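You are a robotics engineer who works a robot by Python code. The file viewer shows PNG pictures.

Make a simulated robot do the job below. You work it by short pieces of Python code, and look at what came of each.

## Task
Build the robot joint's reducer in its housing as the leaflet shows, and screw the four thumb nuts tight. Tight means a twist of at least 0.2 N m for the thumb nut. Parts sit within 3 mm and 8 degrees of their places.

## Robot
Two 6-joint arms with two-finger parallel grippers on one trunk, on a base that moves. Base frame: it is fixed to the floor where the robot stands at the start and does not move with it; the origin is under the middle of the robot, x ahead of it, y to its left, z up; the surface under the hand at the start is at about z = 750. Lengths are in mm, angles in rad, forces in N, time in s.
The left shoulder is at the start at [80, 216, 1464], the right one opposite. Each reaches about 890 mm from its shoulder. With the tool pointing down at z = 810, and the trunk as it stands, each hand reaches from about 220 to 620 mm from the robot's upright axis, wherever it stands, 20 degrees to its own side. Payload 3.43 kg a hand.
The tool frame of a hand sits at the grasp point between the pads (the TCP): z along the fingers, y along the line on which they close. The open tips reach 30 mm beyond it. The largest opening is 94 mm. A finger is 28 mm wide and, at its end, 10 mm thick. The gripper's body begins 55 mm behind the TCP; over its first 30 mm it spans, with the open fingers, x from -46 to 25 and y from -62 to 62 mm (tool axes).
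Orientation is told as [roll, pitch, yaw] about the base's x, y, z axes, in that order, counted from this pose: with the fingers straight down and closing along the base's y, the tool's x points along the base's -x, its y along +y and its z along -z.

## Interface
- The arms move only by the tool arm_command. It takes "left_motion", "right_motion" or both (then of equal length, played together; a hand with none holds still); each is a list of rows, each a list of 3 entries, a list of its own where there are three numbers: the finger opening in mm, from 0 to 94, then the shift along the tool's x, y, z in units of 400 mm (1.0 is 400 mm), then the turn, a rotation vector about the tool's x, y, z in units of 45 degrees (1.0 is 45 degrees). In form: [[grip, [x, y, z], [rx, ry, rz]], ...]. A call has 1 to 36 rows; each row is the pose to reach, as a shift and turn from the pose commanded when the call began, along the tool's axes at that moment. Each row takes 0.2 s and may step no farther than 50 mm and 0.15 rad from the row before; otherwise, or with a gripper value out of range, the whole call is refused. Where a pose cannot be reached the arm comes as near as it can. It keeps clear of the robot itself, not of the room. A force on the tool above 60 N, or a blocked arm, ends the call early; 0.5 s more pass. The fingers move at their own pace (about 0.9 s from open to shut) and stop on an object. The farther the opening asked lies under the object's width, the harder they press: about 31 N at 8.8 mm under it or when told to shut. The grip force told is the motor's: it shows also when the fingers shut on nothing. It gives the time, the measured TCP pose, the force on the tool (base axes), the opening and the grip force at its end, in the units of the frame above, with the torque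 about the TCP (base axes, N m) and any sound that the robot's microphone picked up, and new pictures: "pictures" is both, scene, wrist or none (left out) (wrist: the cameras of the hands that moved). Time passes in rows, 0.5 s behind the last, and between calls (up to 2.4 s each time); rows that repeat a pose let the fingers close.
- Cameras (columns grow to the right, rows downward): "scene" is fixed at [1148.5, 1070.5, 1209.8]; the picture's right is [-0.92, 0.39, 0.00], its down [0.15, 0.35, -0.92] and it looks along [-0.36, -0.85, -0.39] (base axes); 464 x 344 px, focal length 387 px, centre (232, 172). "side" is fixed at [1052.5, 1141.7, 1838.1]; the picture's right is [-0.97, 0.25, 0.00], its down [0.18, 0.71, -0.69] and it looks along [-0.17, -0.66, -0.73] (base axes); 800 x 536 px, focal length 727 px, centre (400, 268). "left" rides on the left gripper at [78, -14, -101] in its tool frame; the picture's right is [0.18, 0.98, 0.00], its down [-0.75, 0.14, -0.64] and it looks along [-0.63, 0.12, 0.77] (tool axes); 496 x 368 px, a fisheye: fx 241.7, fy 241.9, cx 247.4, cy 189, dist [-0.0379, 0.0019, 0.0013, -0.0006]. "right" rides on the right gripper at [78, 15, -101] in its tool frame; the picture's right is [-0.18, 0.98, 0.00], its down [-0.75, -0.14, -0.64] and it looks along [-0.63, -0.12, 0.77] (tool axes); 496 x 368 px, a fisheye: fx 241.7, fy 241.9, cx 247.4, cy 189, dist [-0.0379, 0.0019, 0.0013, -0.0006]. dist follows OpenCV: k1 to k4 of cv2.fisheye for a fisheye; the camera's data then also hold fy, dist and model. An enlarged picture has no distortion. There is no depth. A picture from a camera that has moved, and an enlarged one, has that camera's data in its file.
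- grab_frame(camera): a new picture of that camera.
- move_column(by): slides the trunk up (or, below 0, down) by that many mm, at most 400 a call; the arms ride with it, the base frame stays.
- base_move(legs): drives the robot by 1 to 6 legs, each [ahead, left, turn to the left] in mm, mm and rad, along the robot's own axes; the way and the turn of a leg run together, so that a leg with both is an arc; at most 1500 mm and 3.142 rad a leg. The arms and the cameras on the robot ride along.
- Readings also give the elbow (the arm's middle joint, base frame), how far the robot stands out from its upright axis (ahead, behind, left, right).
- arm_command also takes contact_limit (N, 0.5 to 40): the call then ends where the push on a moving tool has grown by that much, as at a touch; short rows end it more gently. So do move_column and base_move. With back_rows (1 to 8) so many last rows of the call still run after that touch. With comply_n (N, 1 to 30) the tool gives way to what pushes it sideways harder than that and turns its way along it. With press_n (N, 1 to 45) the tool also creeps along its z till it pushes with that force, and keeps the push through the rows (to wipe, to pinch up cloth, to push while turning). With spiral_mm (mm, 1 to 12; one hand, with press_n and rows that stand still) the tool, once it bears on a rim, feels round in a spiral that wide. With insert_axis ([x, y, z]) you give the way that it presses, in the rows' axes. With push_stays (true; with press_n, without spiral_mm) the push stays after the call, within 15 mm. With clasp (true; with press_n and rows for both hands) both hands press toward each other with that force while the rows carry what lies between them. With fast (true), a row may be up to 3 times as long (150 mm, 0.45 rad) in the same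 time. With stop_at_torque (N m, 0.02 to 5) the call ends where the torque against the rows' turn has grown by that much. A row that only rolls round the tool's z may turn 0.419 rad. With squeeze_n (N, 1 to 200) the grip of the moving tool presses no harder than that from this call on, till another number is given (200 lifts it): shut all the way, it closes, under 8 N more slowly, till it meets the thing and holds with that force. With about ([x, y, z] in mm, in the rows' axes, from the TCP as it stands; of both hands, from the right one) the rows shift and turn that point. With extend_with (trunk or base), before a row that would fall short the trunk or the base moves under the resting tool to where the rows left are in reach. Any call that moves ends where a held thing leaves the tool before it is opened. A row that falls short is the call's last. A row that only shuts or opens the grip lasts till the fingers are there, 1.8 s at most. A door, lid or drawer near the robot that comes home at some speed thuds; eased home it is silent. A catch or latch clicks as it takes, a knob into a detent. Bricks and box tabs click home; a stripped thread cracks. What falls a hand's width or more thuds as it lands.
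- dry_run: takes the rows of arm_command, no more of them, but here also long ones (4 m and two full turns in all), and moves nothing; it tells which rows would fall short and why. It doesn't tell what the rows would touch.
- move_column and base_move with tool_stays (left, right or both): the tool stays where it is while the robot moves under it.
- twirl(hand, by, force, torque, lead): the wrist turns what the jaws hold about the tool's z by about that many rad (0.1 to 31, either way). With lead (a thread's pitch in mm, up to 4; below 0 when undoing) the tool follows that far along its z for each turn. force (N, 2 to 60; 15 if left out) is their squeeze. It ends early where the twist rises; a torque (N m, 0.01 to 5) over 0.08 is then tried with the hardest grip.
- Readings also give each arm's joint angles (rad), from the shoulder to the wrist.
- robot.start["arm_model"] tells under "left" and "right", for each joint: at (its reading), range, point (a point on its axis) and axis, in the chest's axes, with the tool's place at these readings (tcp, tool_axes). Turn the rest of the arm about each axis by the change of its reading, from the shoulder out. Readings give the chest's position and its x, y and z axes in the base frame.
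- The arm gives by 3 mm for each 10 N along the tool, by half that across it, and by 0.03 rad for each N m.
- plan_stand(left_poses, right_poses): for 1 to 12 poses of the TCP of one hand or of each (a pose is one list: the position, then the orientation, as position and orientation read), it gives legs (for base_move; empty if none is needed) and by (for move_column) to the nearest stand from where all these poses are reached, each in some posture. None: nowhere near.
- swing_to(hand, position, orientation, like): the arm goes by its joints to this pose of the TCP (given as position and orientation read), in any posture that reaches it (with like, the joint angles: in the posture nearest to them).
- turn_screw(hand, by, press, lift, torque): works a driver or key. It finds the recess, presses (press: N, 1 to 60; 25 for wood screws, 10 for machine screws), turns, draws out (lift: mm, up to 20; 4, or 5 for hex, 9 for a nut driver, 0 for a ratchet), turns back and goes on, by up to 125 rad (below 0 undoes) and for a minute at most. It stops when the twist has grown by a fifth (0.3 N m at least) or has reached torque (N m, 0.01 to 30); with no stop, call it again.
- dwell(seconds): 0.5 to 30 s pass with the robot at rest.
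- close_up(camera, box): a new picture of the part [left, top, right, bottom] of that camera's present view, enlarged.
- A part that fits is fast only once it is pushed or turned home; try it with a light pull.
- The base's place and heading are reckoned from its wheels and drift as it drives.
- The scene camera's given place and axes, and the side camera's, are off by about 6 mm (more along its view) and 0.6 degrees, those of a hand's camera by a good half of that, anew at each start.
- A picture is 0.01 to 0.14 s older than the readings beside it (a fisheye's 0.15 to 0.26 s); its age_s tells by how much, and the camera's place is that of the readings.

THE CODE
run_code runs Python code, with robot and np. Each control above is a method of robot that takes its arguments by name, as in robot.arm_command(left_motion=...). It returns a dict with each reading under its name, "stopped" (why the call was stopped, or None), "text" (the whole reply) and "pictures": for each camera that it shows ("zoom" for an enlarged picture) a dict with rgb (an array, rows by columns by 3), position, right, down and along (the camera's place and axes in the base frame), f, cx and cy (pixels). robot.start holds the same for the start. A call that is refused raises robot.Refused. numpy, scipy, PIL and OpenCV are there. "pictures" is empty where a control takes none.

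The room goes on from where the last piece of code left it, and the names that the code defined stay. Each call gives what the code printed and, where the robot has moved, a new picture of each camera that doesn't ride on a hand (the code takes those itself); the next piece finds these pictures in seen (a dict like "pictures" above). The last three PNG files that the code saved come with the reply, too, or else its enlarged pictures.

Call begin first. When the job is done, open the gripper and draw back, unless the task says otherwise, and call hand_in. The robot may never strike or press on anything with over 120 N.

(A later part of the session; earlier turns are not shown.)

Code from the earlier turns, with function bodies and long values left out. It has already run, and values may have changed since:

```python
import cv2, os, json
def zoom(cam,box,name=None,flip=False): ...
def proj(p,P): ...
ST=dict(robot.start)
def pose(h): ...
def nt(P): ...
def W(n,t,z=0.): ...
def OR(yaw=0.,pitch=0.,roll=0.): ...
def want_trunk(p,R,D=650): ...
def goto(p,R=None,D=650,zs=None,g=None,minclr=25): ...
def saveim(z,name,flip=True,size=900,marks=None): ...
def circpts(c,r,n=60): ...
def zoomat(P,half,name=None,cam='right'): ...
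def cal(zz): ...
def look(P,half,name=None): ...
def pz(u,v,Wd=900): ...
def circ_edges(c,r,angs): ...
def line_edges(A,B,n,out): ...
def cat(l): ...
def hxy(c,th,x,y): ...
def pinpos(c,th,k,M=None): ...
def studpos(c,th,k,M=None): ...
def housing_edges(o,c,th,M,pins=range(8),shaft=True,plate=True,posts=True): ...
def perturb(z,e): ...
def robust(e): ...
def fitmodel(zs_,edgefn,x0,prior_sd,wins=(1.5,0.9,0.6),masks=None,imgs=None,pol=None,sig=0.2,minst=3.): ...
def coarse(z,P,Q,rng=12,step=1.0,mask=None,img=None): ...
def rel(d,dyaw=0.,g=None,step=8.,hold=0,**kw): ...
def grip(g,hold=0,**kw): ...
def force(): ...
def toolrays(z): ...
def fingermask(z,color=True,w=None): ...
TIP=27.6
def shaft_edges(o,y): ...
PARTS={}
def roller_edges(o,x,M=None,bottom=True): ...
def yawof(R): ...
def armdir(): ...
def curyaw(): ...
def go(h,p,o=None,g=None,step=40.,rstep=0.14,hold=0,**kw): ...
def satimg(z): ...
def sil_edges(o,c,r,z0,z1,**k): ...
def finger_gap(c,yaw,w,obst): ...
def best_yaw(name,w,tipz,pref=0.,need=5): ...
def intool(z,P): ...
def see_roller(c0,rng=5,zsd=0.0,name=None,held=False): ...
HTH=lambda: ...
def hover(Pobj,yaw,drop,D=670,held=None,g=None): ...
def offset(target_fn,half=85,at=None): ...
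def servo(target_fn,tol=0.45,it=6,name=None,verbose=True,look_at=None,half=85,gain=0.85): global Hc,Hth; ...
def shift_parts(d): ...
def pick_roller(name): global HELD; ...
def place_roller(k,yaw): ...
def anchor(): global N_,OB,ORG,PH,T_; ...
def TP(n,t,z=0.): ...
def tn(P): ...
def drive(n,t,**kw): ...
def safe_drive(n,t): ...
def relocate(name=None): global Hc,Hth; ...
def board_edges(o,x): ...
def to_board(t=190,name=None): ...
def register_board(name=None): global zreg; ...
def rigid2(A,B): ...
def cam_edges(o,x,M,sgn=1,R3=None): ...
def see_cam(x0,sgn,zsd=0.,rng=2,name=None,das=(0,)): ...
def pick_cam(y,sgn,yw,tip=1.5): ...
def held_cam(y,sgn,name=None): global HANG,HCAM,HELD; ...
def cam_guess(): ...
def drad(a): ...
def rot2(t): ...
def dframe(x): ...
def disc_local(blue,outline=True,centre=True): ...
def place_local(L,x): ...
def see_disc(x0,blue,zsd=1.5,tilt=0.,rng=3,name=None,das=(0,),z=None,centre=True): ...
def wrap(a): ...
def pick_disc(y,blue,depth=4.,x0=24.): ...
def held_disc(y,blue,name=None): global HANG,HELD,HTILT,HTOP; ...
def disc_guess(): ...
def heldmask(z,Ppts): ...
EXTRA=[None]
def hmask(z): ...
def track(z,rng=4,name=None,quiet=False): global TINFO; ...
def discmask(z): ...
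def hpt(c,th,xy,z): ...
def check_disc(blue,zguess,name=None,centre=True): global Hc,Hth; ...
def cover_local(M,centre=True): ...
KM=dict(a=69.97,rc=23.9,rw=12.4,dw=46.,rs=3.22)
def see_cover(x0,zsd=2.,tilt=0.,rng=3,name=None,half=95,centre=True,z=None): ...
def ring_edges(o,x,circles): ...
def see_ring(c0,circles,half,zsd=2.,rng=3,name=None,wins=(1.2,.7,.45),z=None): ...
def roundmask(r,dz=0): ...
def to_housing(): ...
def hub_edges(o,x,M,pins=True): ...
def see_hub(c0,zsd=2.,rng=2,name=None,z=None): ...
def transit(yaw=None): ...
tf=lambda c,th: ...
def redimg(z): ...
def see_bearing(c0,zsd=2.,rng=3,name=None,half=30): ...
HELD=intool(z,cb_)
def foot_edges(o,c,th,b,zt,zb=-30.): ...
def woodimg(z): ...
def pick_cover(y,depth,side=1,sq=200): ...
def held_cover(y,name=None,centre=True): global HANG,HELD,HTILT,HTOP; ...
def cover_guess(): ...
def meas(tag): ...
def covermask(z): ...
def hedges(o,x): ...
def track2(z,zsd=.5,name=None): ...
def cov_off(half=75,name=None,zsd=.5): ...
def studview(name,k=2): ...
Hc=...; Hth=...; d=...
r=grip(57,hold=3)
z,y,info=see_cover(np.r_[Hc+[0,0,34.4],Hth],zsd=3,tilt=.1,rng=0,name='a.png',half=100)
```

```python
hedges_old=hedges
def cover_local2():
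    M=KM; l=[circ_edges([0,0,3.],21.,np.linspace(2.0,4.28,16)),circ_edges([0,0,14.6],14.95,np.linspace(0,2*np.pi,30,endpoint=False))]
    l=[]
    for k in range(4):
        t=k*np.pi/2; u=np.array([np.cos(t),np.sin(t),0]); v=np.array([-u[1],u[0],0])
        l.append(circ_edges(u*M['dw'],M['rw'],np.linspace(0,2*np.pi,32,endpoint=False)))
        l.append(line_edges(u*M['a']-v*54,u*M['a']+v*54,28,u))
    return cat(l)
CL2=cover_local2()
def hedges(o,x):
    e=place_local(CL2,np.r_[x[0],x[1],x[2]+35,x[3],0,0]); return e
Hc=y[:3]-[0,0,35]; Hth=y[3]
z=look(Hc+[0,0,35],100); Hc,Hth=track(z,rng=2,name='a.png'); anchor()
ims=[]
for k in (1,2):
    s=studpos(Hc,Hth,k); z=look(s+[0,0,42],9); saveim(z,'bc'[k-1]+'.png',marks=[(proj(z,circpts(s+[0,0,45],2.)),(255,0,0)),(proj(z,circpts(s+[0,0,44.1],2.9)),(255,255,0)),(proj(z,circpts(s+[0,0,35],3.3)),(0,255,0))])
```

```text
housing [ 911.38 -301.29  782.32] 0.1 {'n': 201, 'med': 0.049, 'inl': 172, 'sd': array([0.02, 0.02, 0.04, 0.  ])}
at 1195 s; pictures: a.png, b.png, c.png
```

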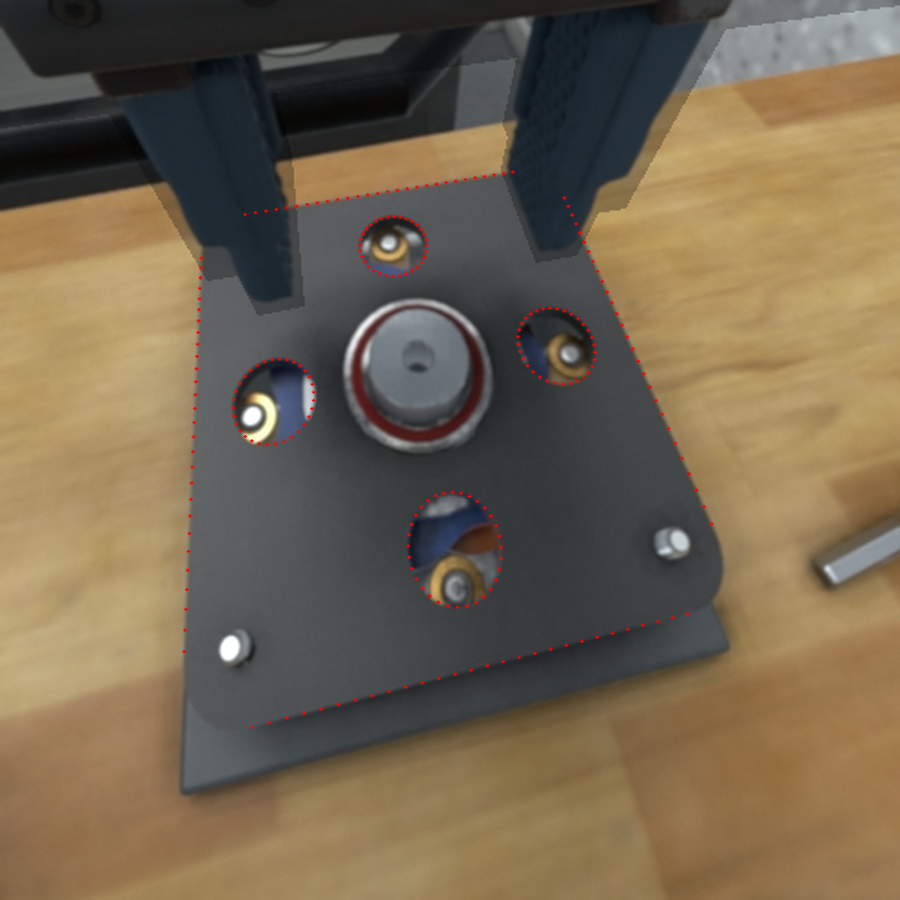

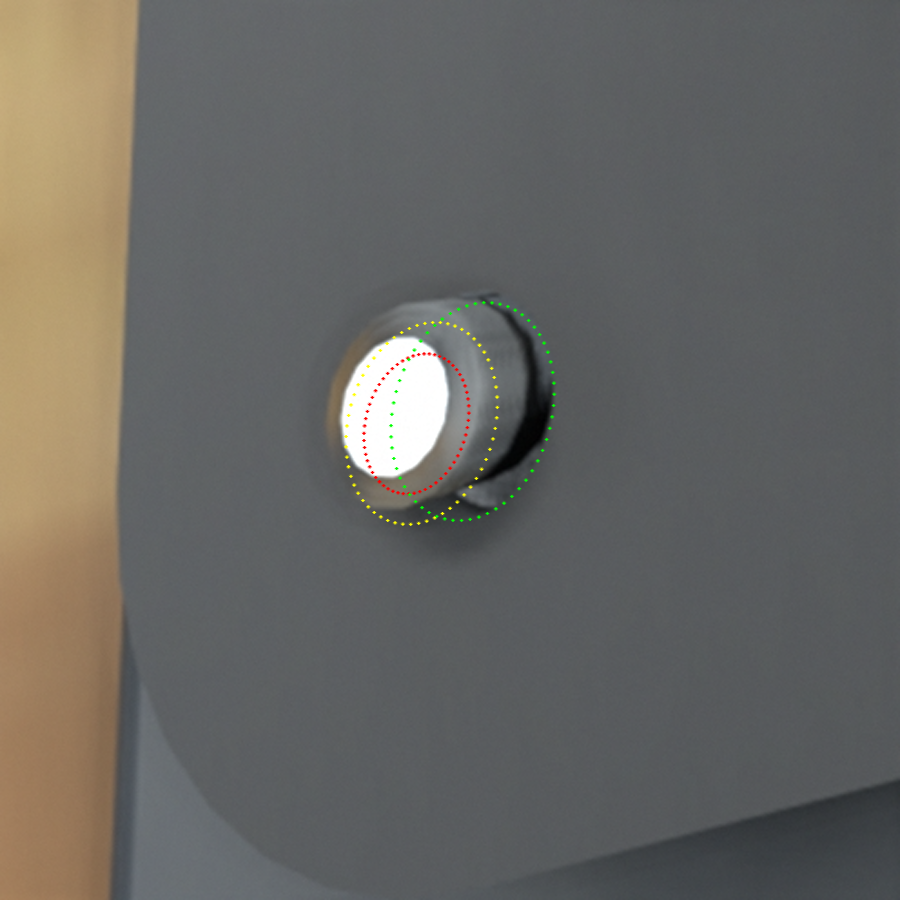

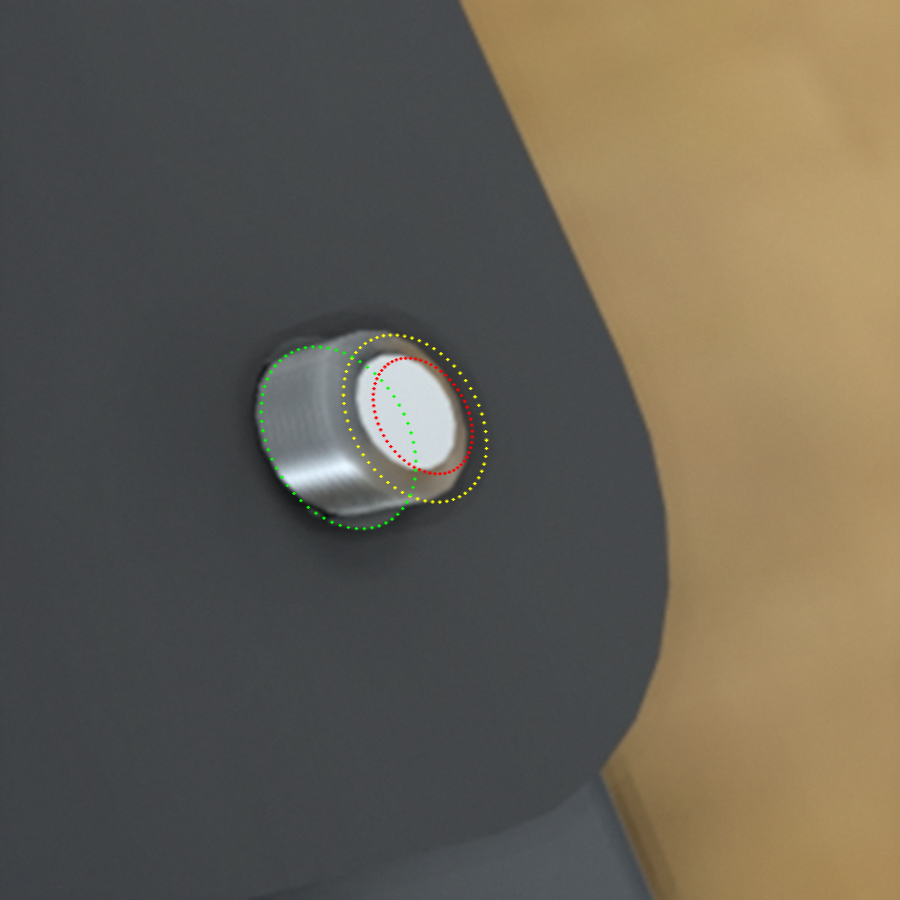

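```python
to_board(190,'a.png')
for k in PARTS: print(k,tn(PARTS[k][0]))
ctr=np.mean([PARTS['n%d'%i][0] for i in range(4)],0)
zoomat(ctr+W(-20,-40,0),100,'b.png',cam='scene')
```

```text
base [117.02 197.27] 1.465
board shift [-1.75  0.95] -0.002 100 0.117
p0 [765.69 373.76 772.  ]
p1 [760.65 507.88 772.  ]
p2 [706.32 371.57 772.  ]
p3 [701.79 507.45 772.  ]
n0 [747.3  349.87 780.  ]
n1 [751.01 306.2  780.  ]
n2 [707.85 275.23 780.  ]
n3 [719.91 225.92 780.  ]
at 1203 s; pictures: scene, side, a.png, b.png
```

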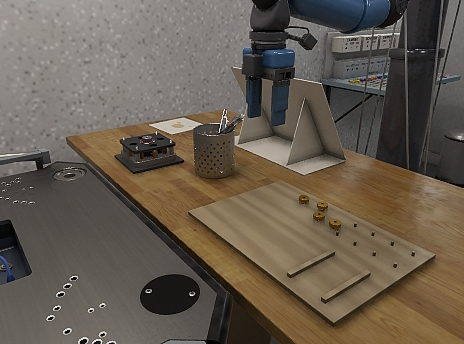

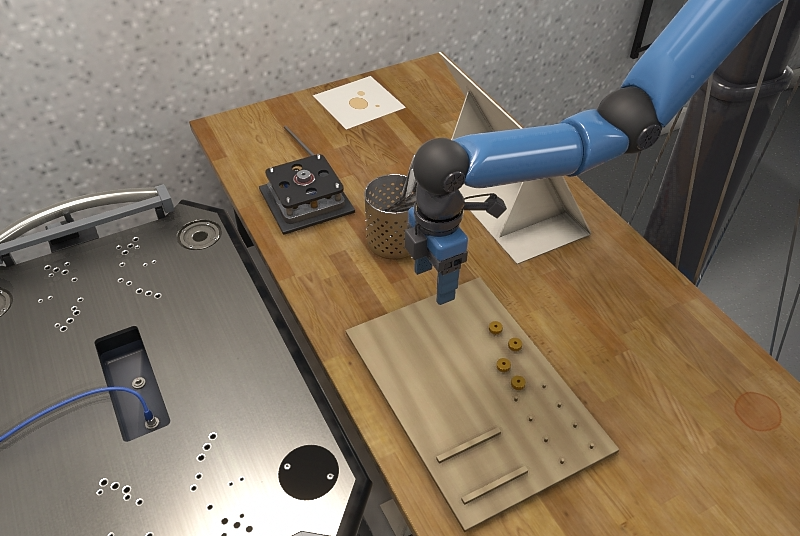

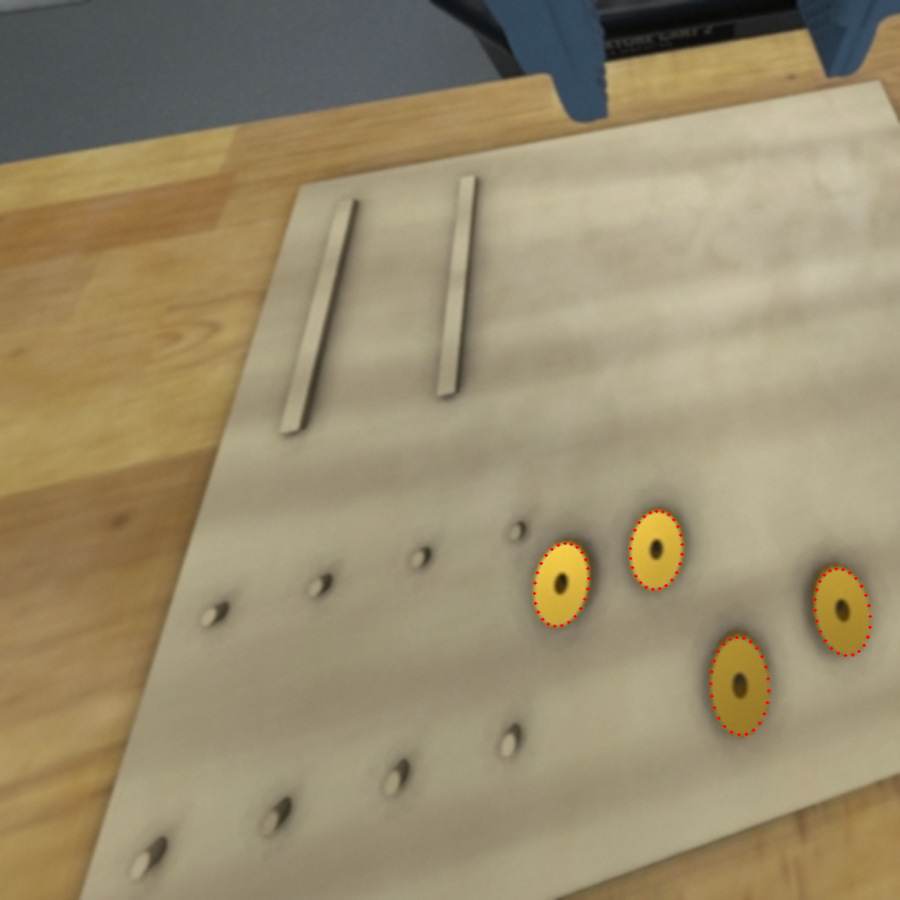

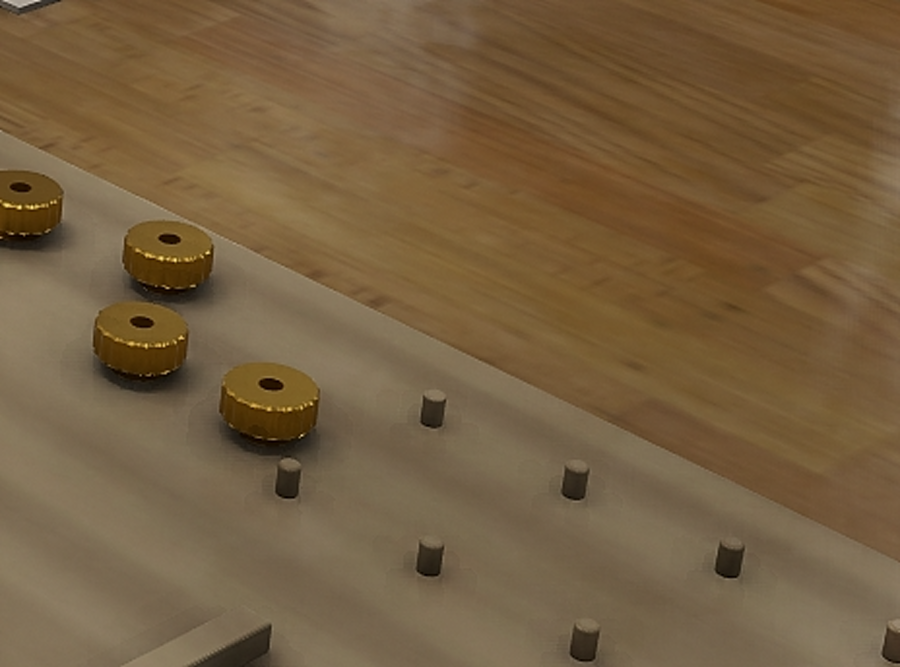

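```python
P=PARTS['n3'][0].copy()
goto(P+[0,0,70]+W(15,0,0),OR(0),D=655,g=45)
z1=look(P,24,'a.png')
zs=zoomat(P+W(-20,-40,0),100,None,cam='scene')
# locate nut in scene picture for a high zoom
z,y,info=see_ring(P,[(12.2,0,48),(2.6,0,20)],24,name='b.png',z=z1); print(tn(y),info)
```

```text
[720.34 226.78 778.74] {'n': 55, 'med': 0.026, 'inl': 52, 'sd': array([0.07, 0.02, 0.19])}
at 1205 s; pictures: scene, side, a.png, b.png
```

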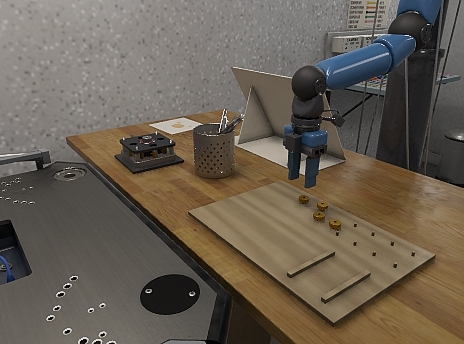

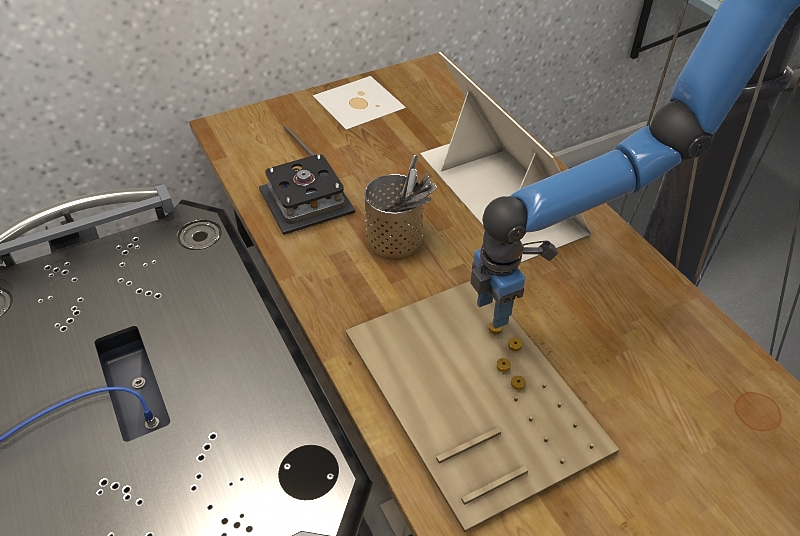

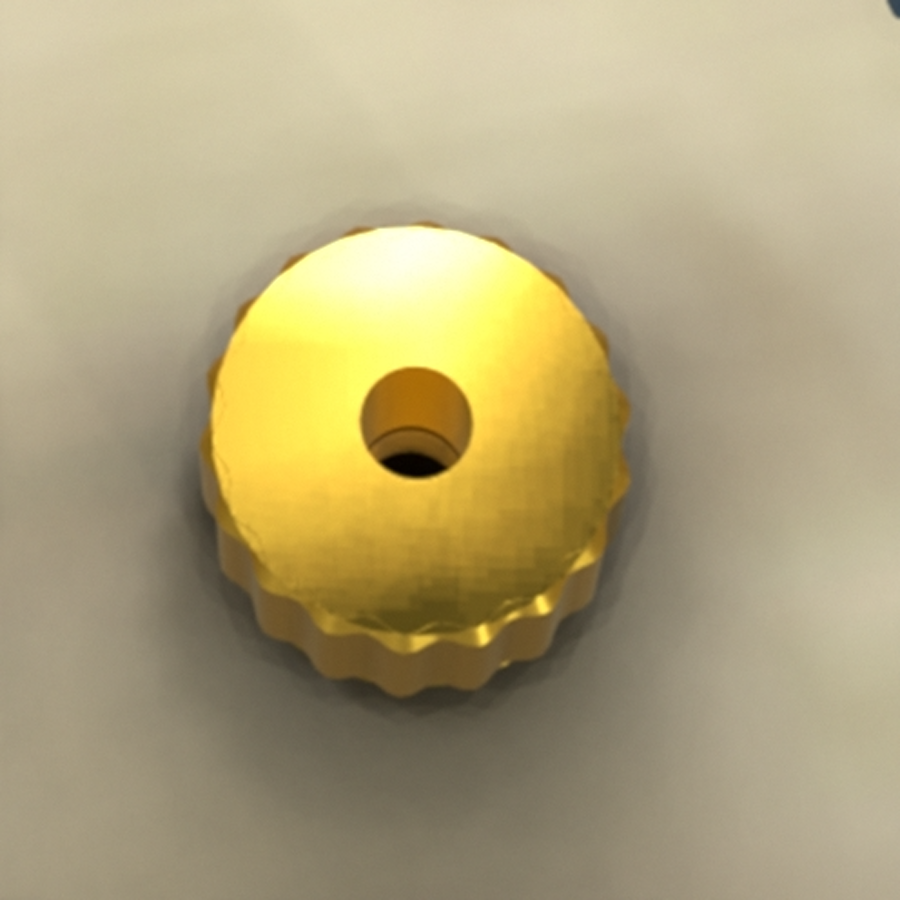

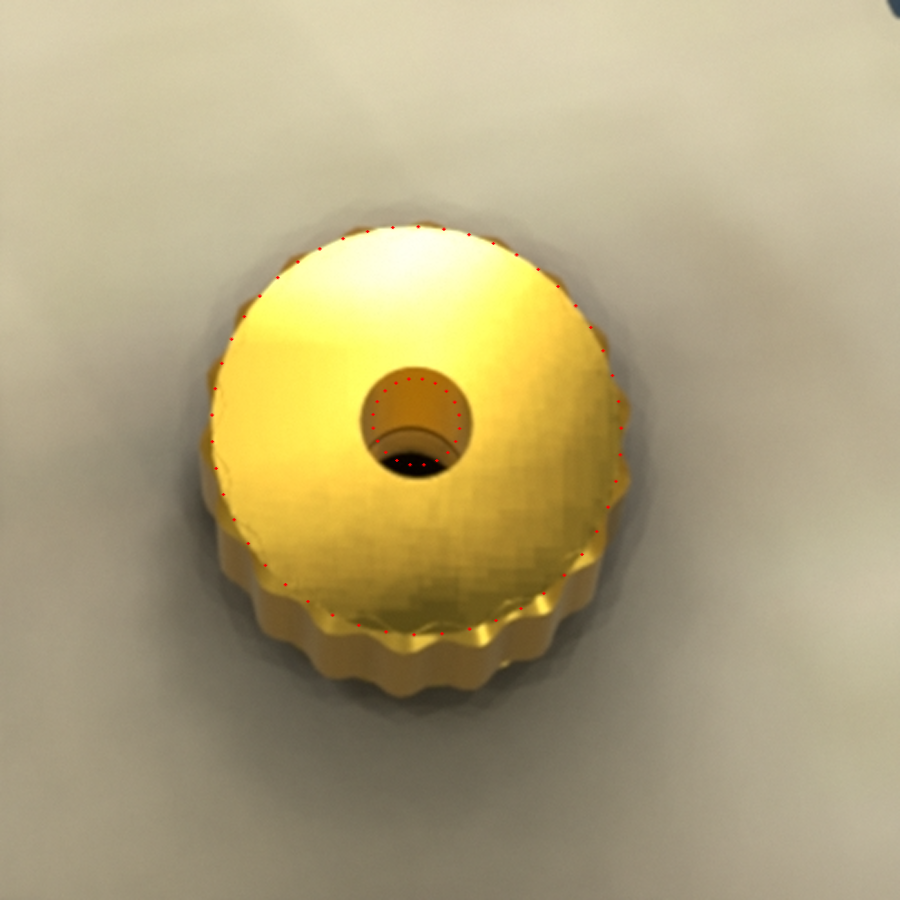

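```python
P=y.copy()
goto(P+[0,0,45]+W(-10,0,0),OR(0),D=655,g=45)
z2=look(P,24)
def nut_ef(o,x): return cat([circ_edges(x[:3],x[3],np.linspace(0,2*np.pi,48,endpoint=False)),circ_edges(x[:3],x[4],np.linspace(0,2*np.pi,24,endpoint=False))])
goto(P+[0,0,60]+W(70,0,0),OR(0),D=655,g=45)
z3=look(P,24)
x,info=fitmodel([z1,z2,z3],nut_ef,np.r_[P,12.2,3.3],[3,3,3,1,1],wins=(1.2,.7,.45),minst=1.5,sig=.1,masks=[fingermask(q,color=False) for q in(z1,z2,z3)])
print(tn(x[:3]),x[3:],info)
saveim(z2,'a.png',marks=[(proj(z2,nut_ef(None,x)[0]),(255,0,0))]); saveim(z3,'b.png',marks=[(proj(z3,nut_ef(None,x)[0]),(255,0,0))])
zs=zoom('scene',[288,186,318,212]); saveim(zs,'c.png',flip=False)
for q in (z1,z2,z3):
    xx,info=fitmodel(q,nut_ef,x,[3,3,3,0,0],wins=(1.2,.7,.45),minst=1.5,sig=.1,masks=[fingermask(q,color=False)]); print(tn(xx[:3]),info)
```

```text
[721.3  226.08 776.39] [12.4   3.38] {'n': 208, 'med': 0.093, 'inl': 171, 'sd': array([0.01, 0.01, 0.04, 0.01, 0.01])}
[721.32 226.5  775.94] {'n': 71, 'med': 0.021, 'inl': 70, 'sd': array([0.07, 0.02, 0.19, 0.  , 0.  ])}
[721.21 225.91 776.62] {'n': 72, 'med': 0.017, 'inl': 72, 'sd': array([0.09, 0.02, 0.16, 0.  , 0.  ])}
[721.31 226.1  776.29] {'n': 72, 'med': 0.016, 'inl': 72, 'sd': array([0.01, 0.02, 0.15, 0.  , 0.  ])}
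at 1208 s; pictures: scene, side, a.png, b.png, c.png
```

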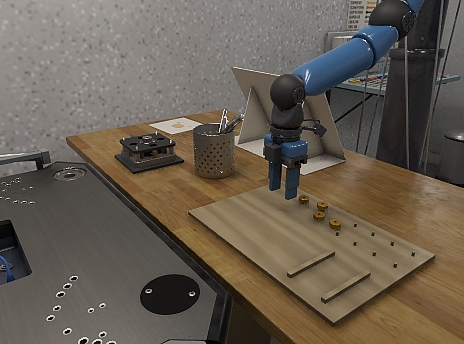

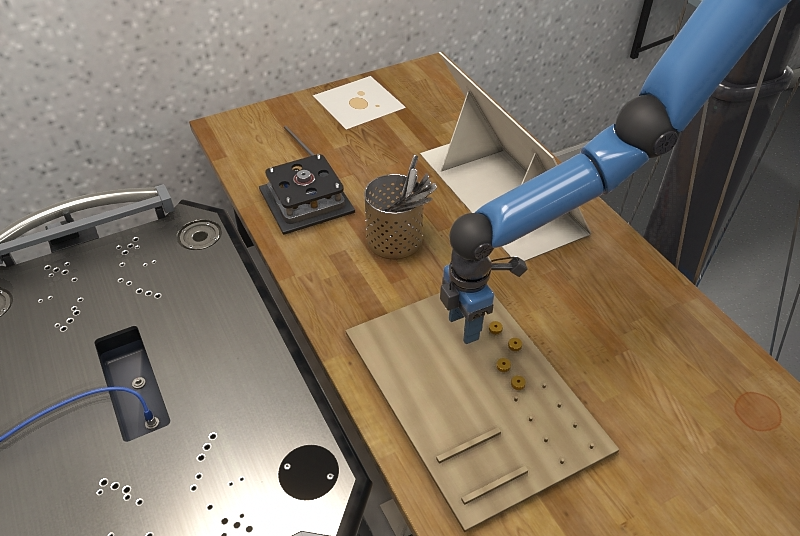

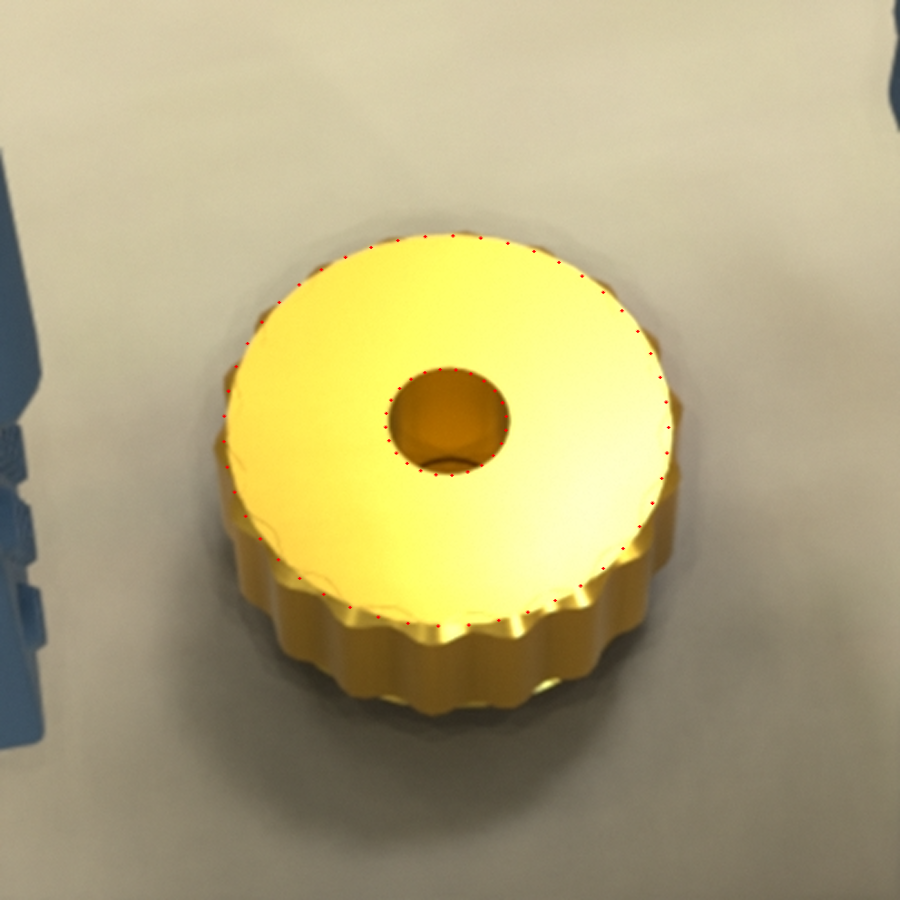

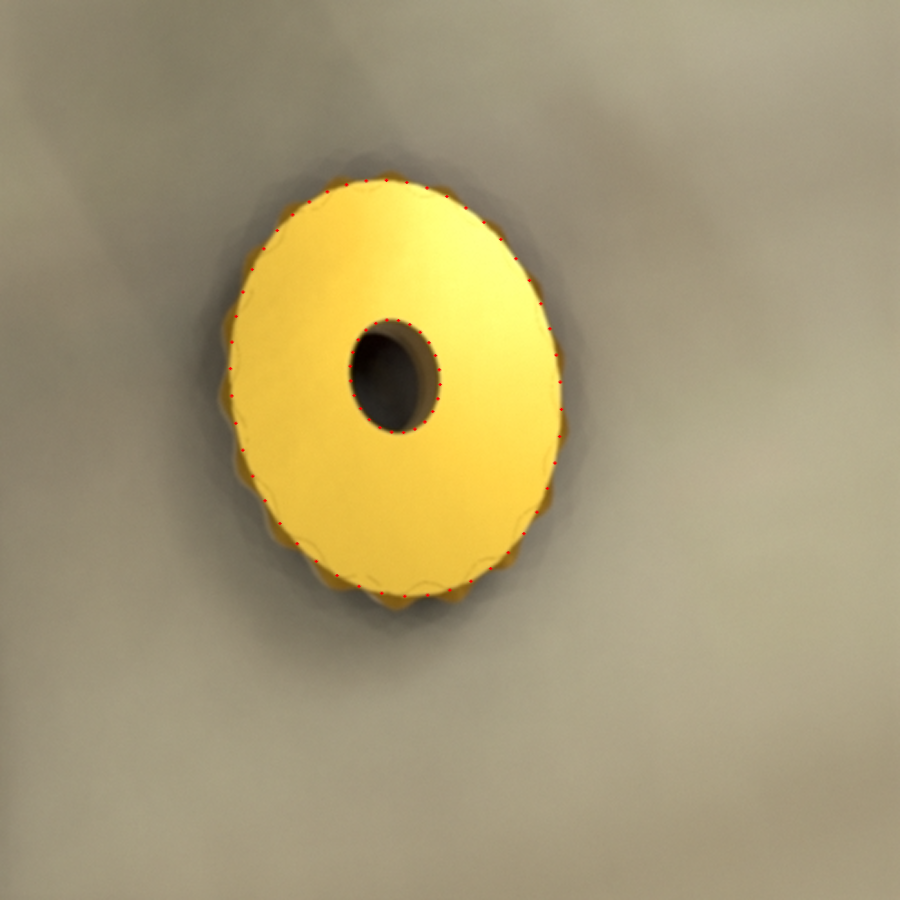

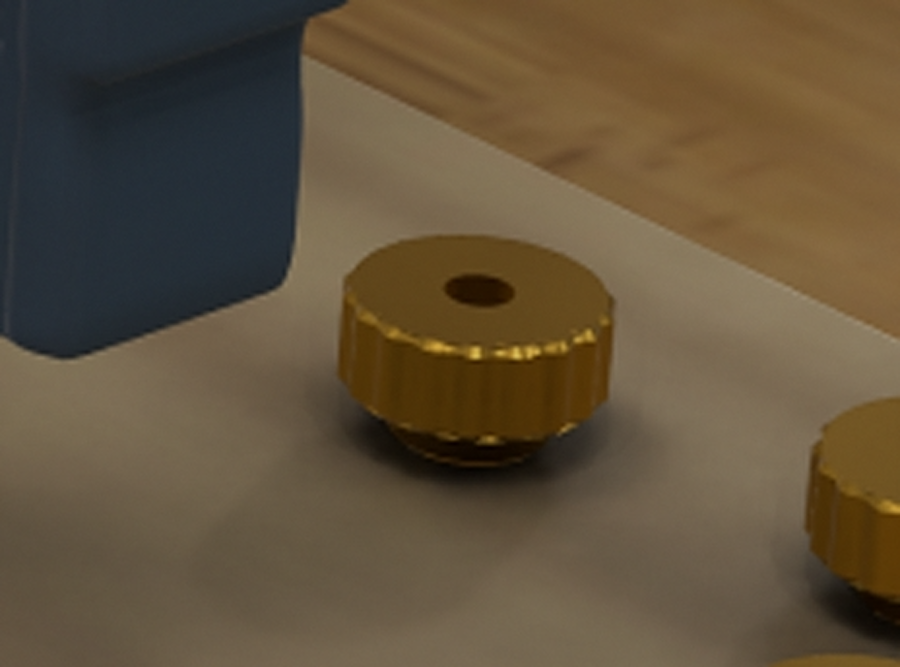

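```python
NUTC=[(12.4,0,48),(3.38,0,24)]
P=x[:3].copy(); PARTS['n3'][0]=P.copy()
def see_nut(c0,name=None,rng=2.5,zsd=2.): return see_ring(c0,NUTC,22,zsd=zsd,rng=rng,name=name)
goto(P+[0,0,40],OR(0),D=655,g=45)
L=[]
for yw in (0,1.3,0,-1.3,0):
    go('right',P+[0,0,40],OR(yw))
    z,y,info=see_nut(P); L.append((yawof(z['tR']),intool(z,y),y,z['tp'],z['tR'])); print(round(L[-1][0],3),L[-1][1].round(2),tn(y),tn(z['tp']),np.round(z['q'],3),info['med'])
# y_i = Ptrue + R_i b
A=np.vstack([np.c_[np.eye(2),l[4][:2,:2]] for l in L]); b=np.concatenate([l[2][:2] for l in L]); s=np.linalg.lstsq(A,b,rcond=None)[0]; print('bias',s[2:],(A@s-b).round(2))
```

```text
0.0 [-1.6   0.77 40.15] [720.72 226.09 776.29] [719.03 225.18 816.44] [ 1.54  0.14  0.    1.14  0.01 -1.28 -0.08] 0.029
1.297 [-2.09  2.22 39.01] [720.41 227.5  776.44] [721.94 225.03 815.46] [ 1.54  0.15  0.    1.13 -0.   -1.28 -1.37] 0.027
0.007 [ 0.31  0.93 39.16] [720.6  226.26 776.74] [721.09 225.53 815.9 ] [ 1.54  0.15  0.    1.12 -0.01 -1.28 -0.07] 0.035
-1.302 [ 0.87 -1.17 40.41] [720.71 225.1  776.66] [722.12 224.49 817.06] [ 1.54  0.15  0.    1.13  0.   -1.28  1.23] 0.041
-0.001 [-1.3   0.56 39.01] [721.28 226.09 776.69] [720.04 225.47 815.7 ] [ 1.54  0.15  0.    1.13  0.   -1.28 -0.07] 0.024
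bias [-1.03  0.07] [ 0.25  0.24 -0.05 -0.37  0.43  0.13 -0.37 -0.05 -0.27  0.04]
at 1222 s; pictures: scene, side, 1510_zoom.png, 1513_zoom.png, 1516_zoom.png
```

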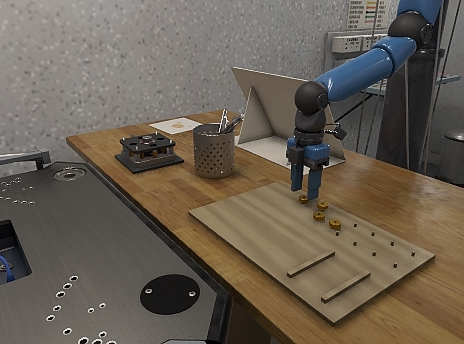

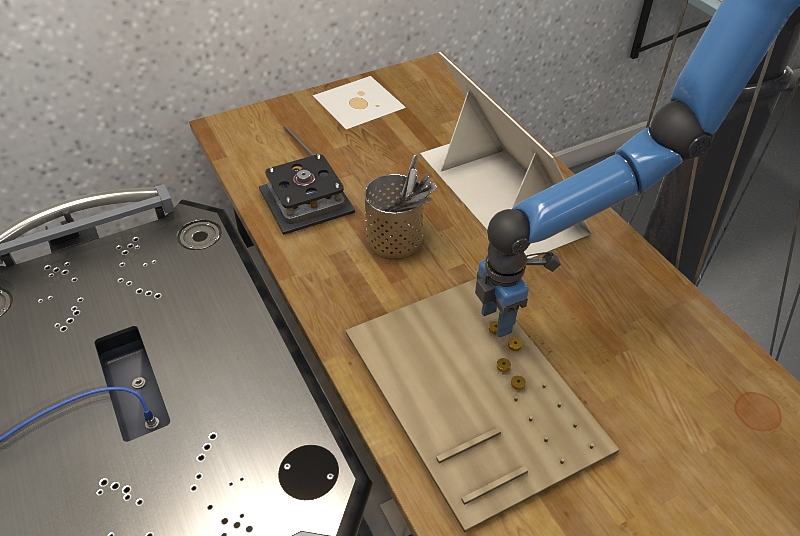

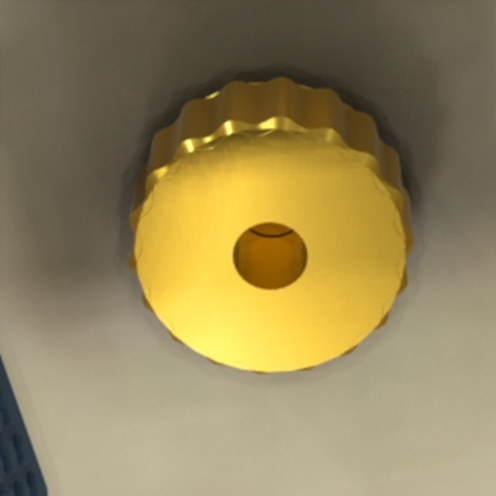

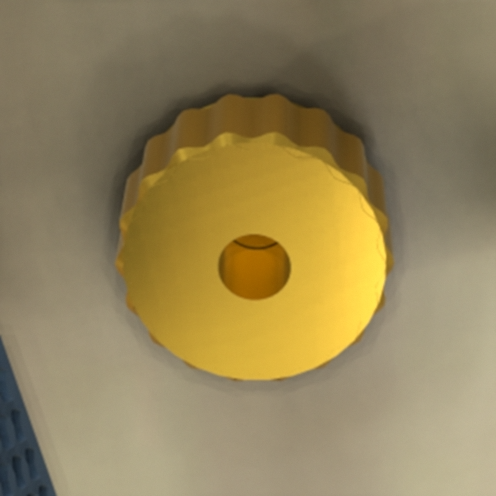

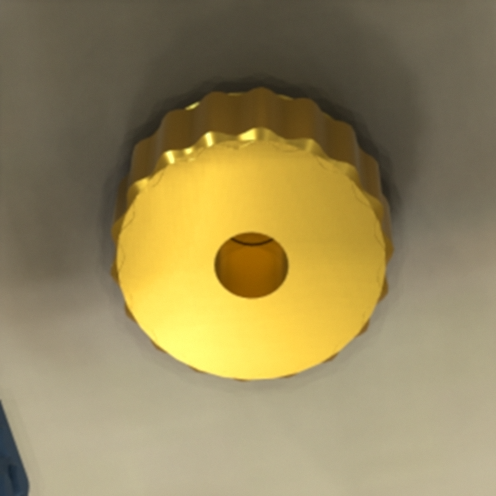

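```python
XC=-0.9; NH=15.; GD=10.5
def pick_nut(name,w=37,img=None):
    global HELD,HTOP
    P=PARTS[name][0].copy(); P[2]=776.4
    yw,gap=best_yaw(name,w,766,need=6); print('yaw',round(yw,2),'gap',round(gap,1)); R=OR(yw)
    tgt=np.array([XC,0.5,TIP-GD])
    goto(P+[0,0,32]-R@[tgt[0],tgt[1],0],R,zs=want_trunk(P+[0,0,17],R,655),g=w)
    z,y,info=see_nut(P,rng=4); P=y; 
    for dz,tol in((8,.6),(0,.45)):
        for i in range(4):
            d=y-(z['tp']+z['tR']@(tgt+[0,0,dz]))
            if i and abs(intool(z,y)[0]-XC)<tol and abs(intool(z,y)[1]-.5)<1.0 and abs(d[2])<0.9: break
            r=rel(d*(1 if i==0 else .7),step=2,contact_limit=5); assert r['stopped'] is None
            z,y,info=see_nut(y,rng=1.5); print('  nut in tool',intool(z,y).round(2),info['inl'])
    r=grip(0,hold=1,squeeze_n=200); print('width',ST['right_width'],ST['right_grasp_force'],force())
    rel([0,0,14],step=2); rel([0,0,30],step=8)
    held_nut(img); del PARTS[name]
def held_nut(img=None):
    global HELD,HTOP
    p,R=pose('right'); z,y,info=see_nut(p+R@[XC,.6,TIP-GD],name=img); HTOP=intool(z,y); HELD=HTOP+[0,0,NH]
    print('  held top',HTOP.round(2),info['n'],info['inl'],info['med'],'width',ST['right_width']); return z
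pick_nut('n3',img='a.png')
zoomat(pose('right')[0]+W(-20,-40,-20),60,'b.png',cam='scene')
```

```text
yaw 0.0 gap 99
  nut in tool [-0.77  1.08 24.55] 70
  nut in tool [-0.5   1.03 17.01] 69
width 24.2 30.9 [ 0.4 -0.2 -0.8]
  held top [-1.38  0.28 16.62] 46 46 0.034 width 24.2
at 1232 s; pictures: scene, side, a.png, b.png
```

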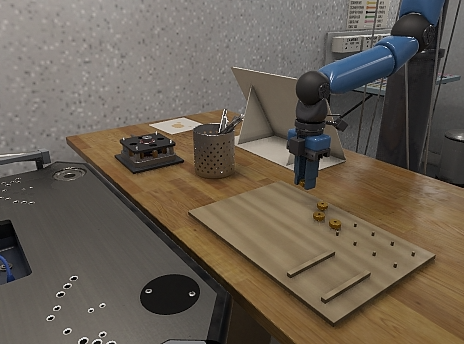

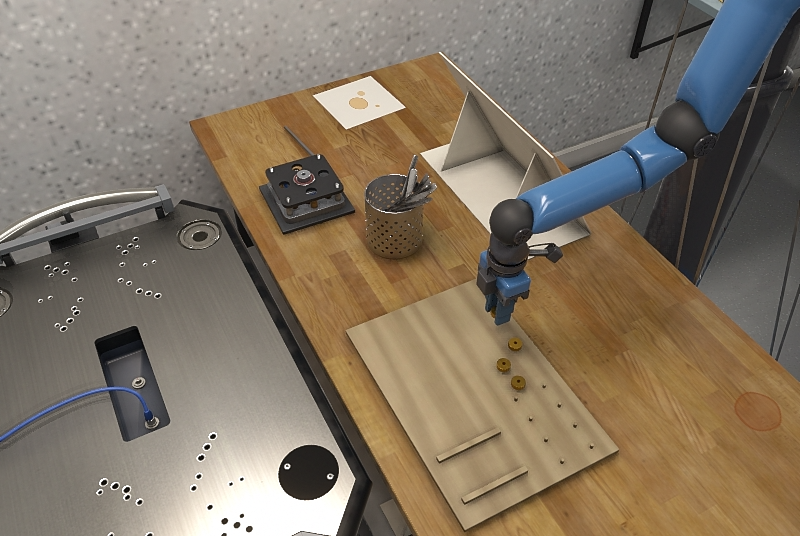

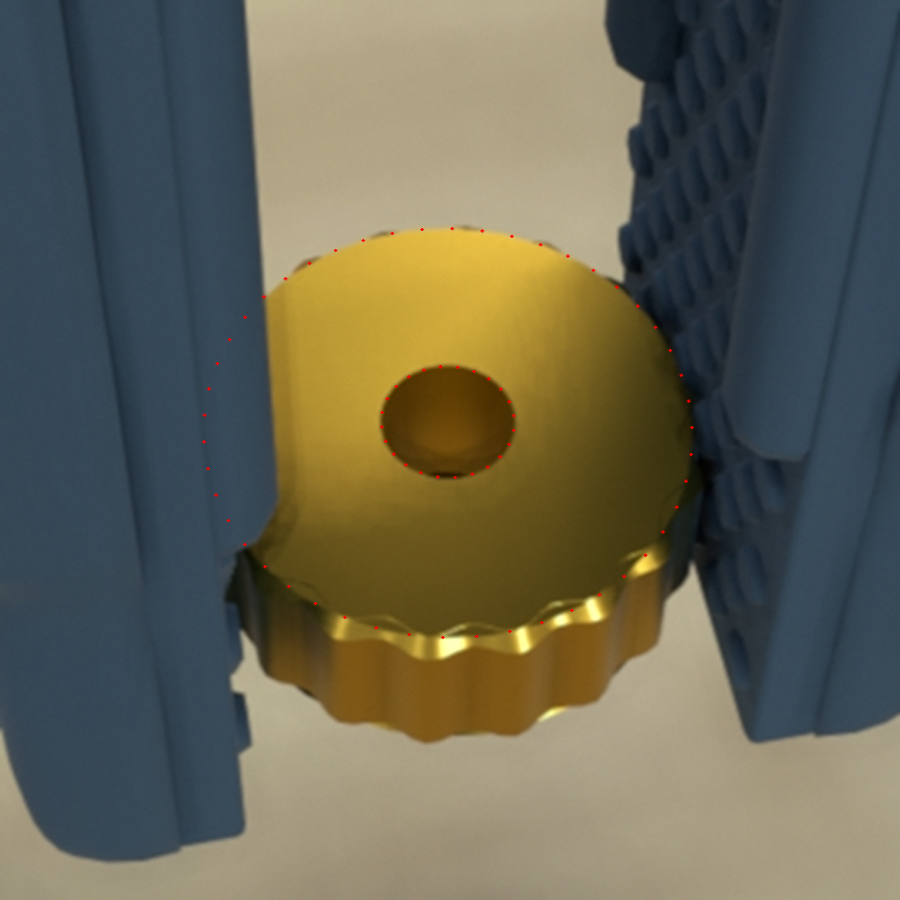

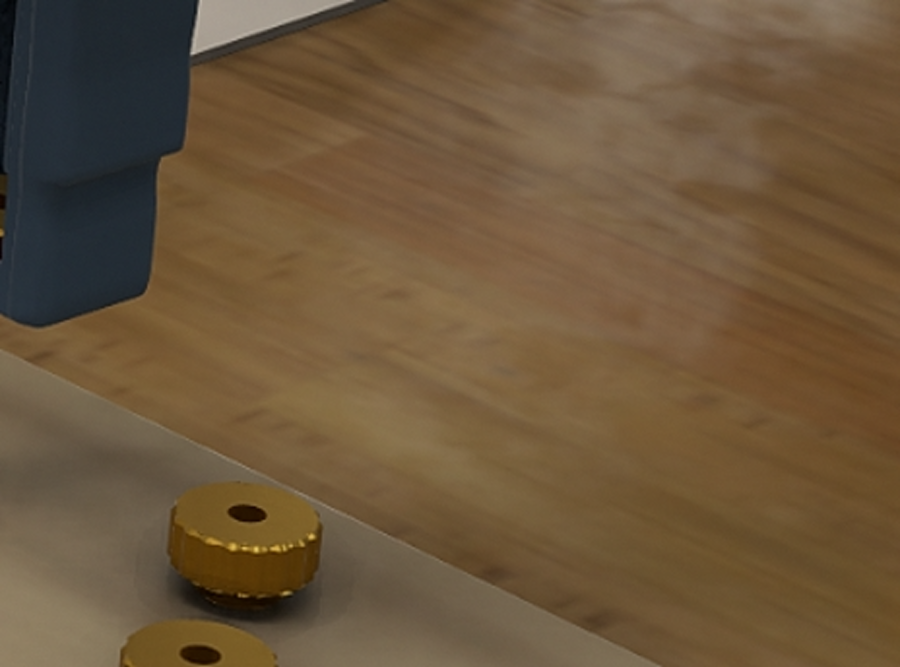

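```python
to_housing()
def nutmask(z):
    c=z['tp']+z['tR']@HTOP; m=np.zeros(z['rgb'].shape[:2],'uint8')
    P=np.vstack([circpts(c,13.6),circpts(c-[0,0,10],13.6),circpts(c-[0,0,15],9)])
    cv2.fillConvexPoly(m,cv2.convexHull(np.clip(proj(z,P),-5000,5000).astype('int32')),1); return cv2.dilate(m,np.ones((3,3)))>0
EXTRA[0]=nutmask
z=relocate('a.png'); print(TINFO)
zs=zoom('scene',[170,90,270,190]); saveim(zs,'b.png',flip=False)
zd=zoom('side',[330,130,470,270]); saveim(zd,'c.png',flip=False)
```

```text
base [ 125.61 -334.97] 1.452
housing moved [-0.08  3.32  0.11] base now [ 125.47 -333.24] 1.446
{'n': 166, 'med': 0.044, 'inl': 143, 'sd': array([0.04, 0.02, 0.1 , 0.  ])}
at 1238 s; pictures: scene, side, a.png, b.png, c.png
```

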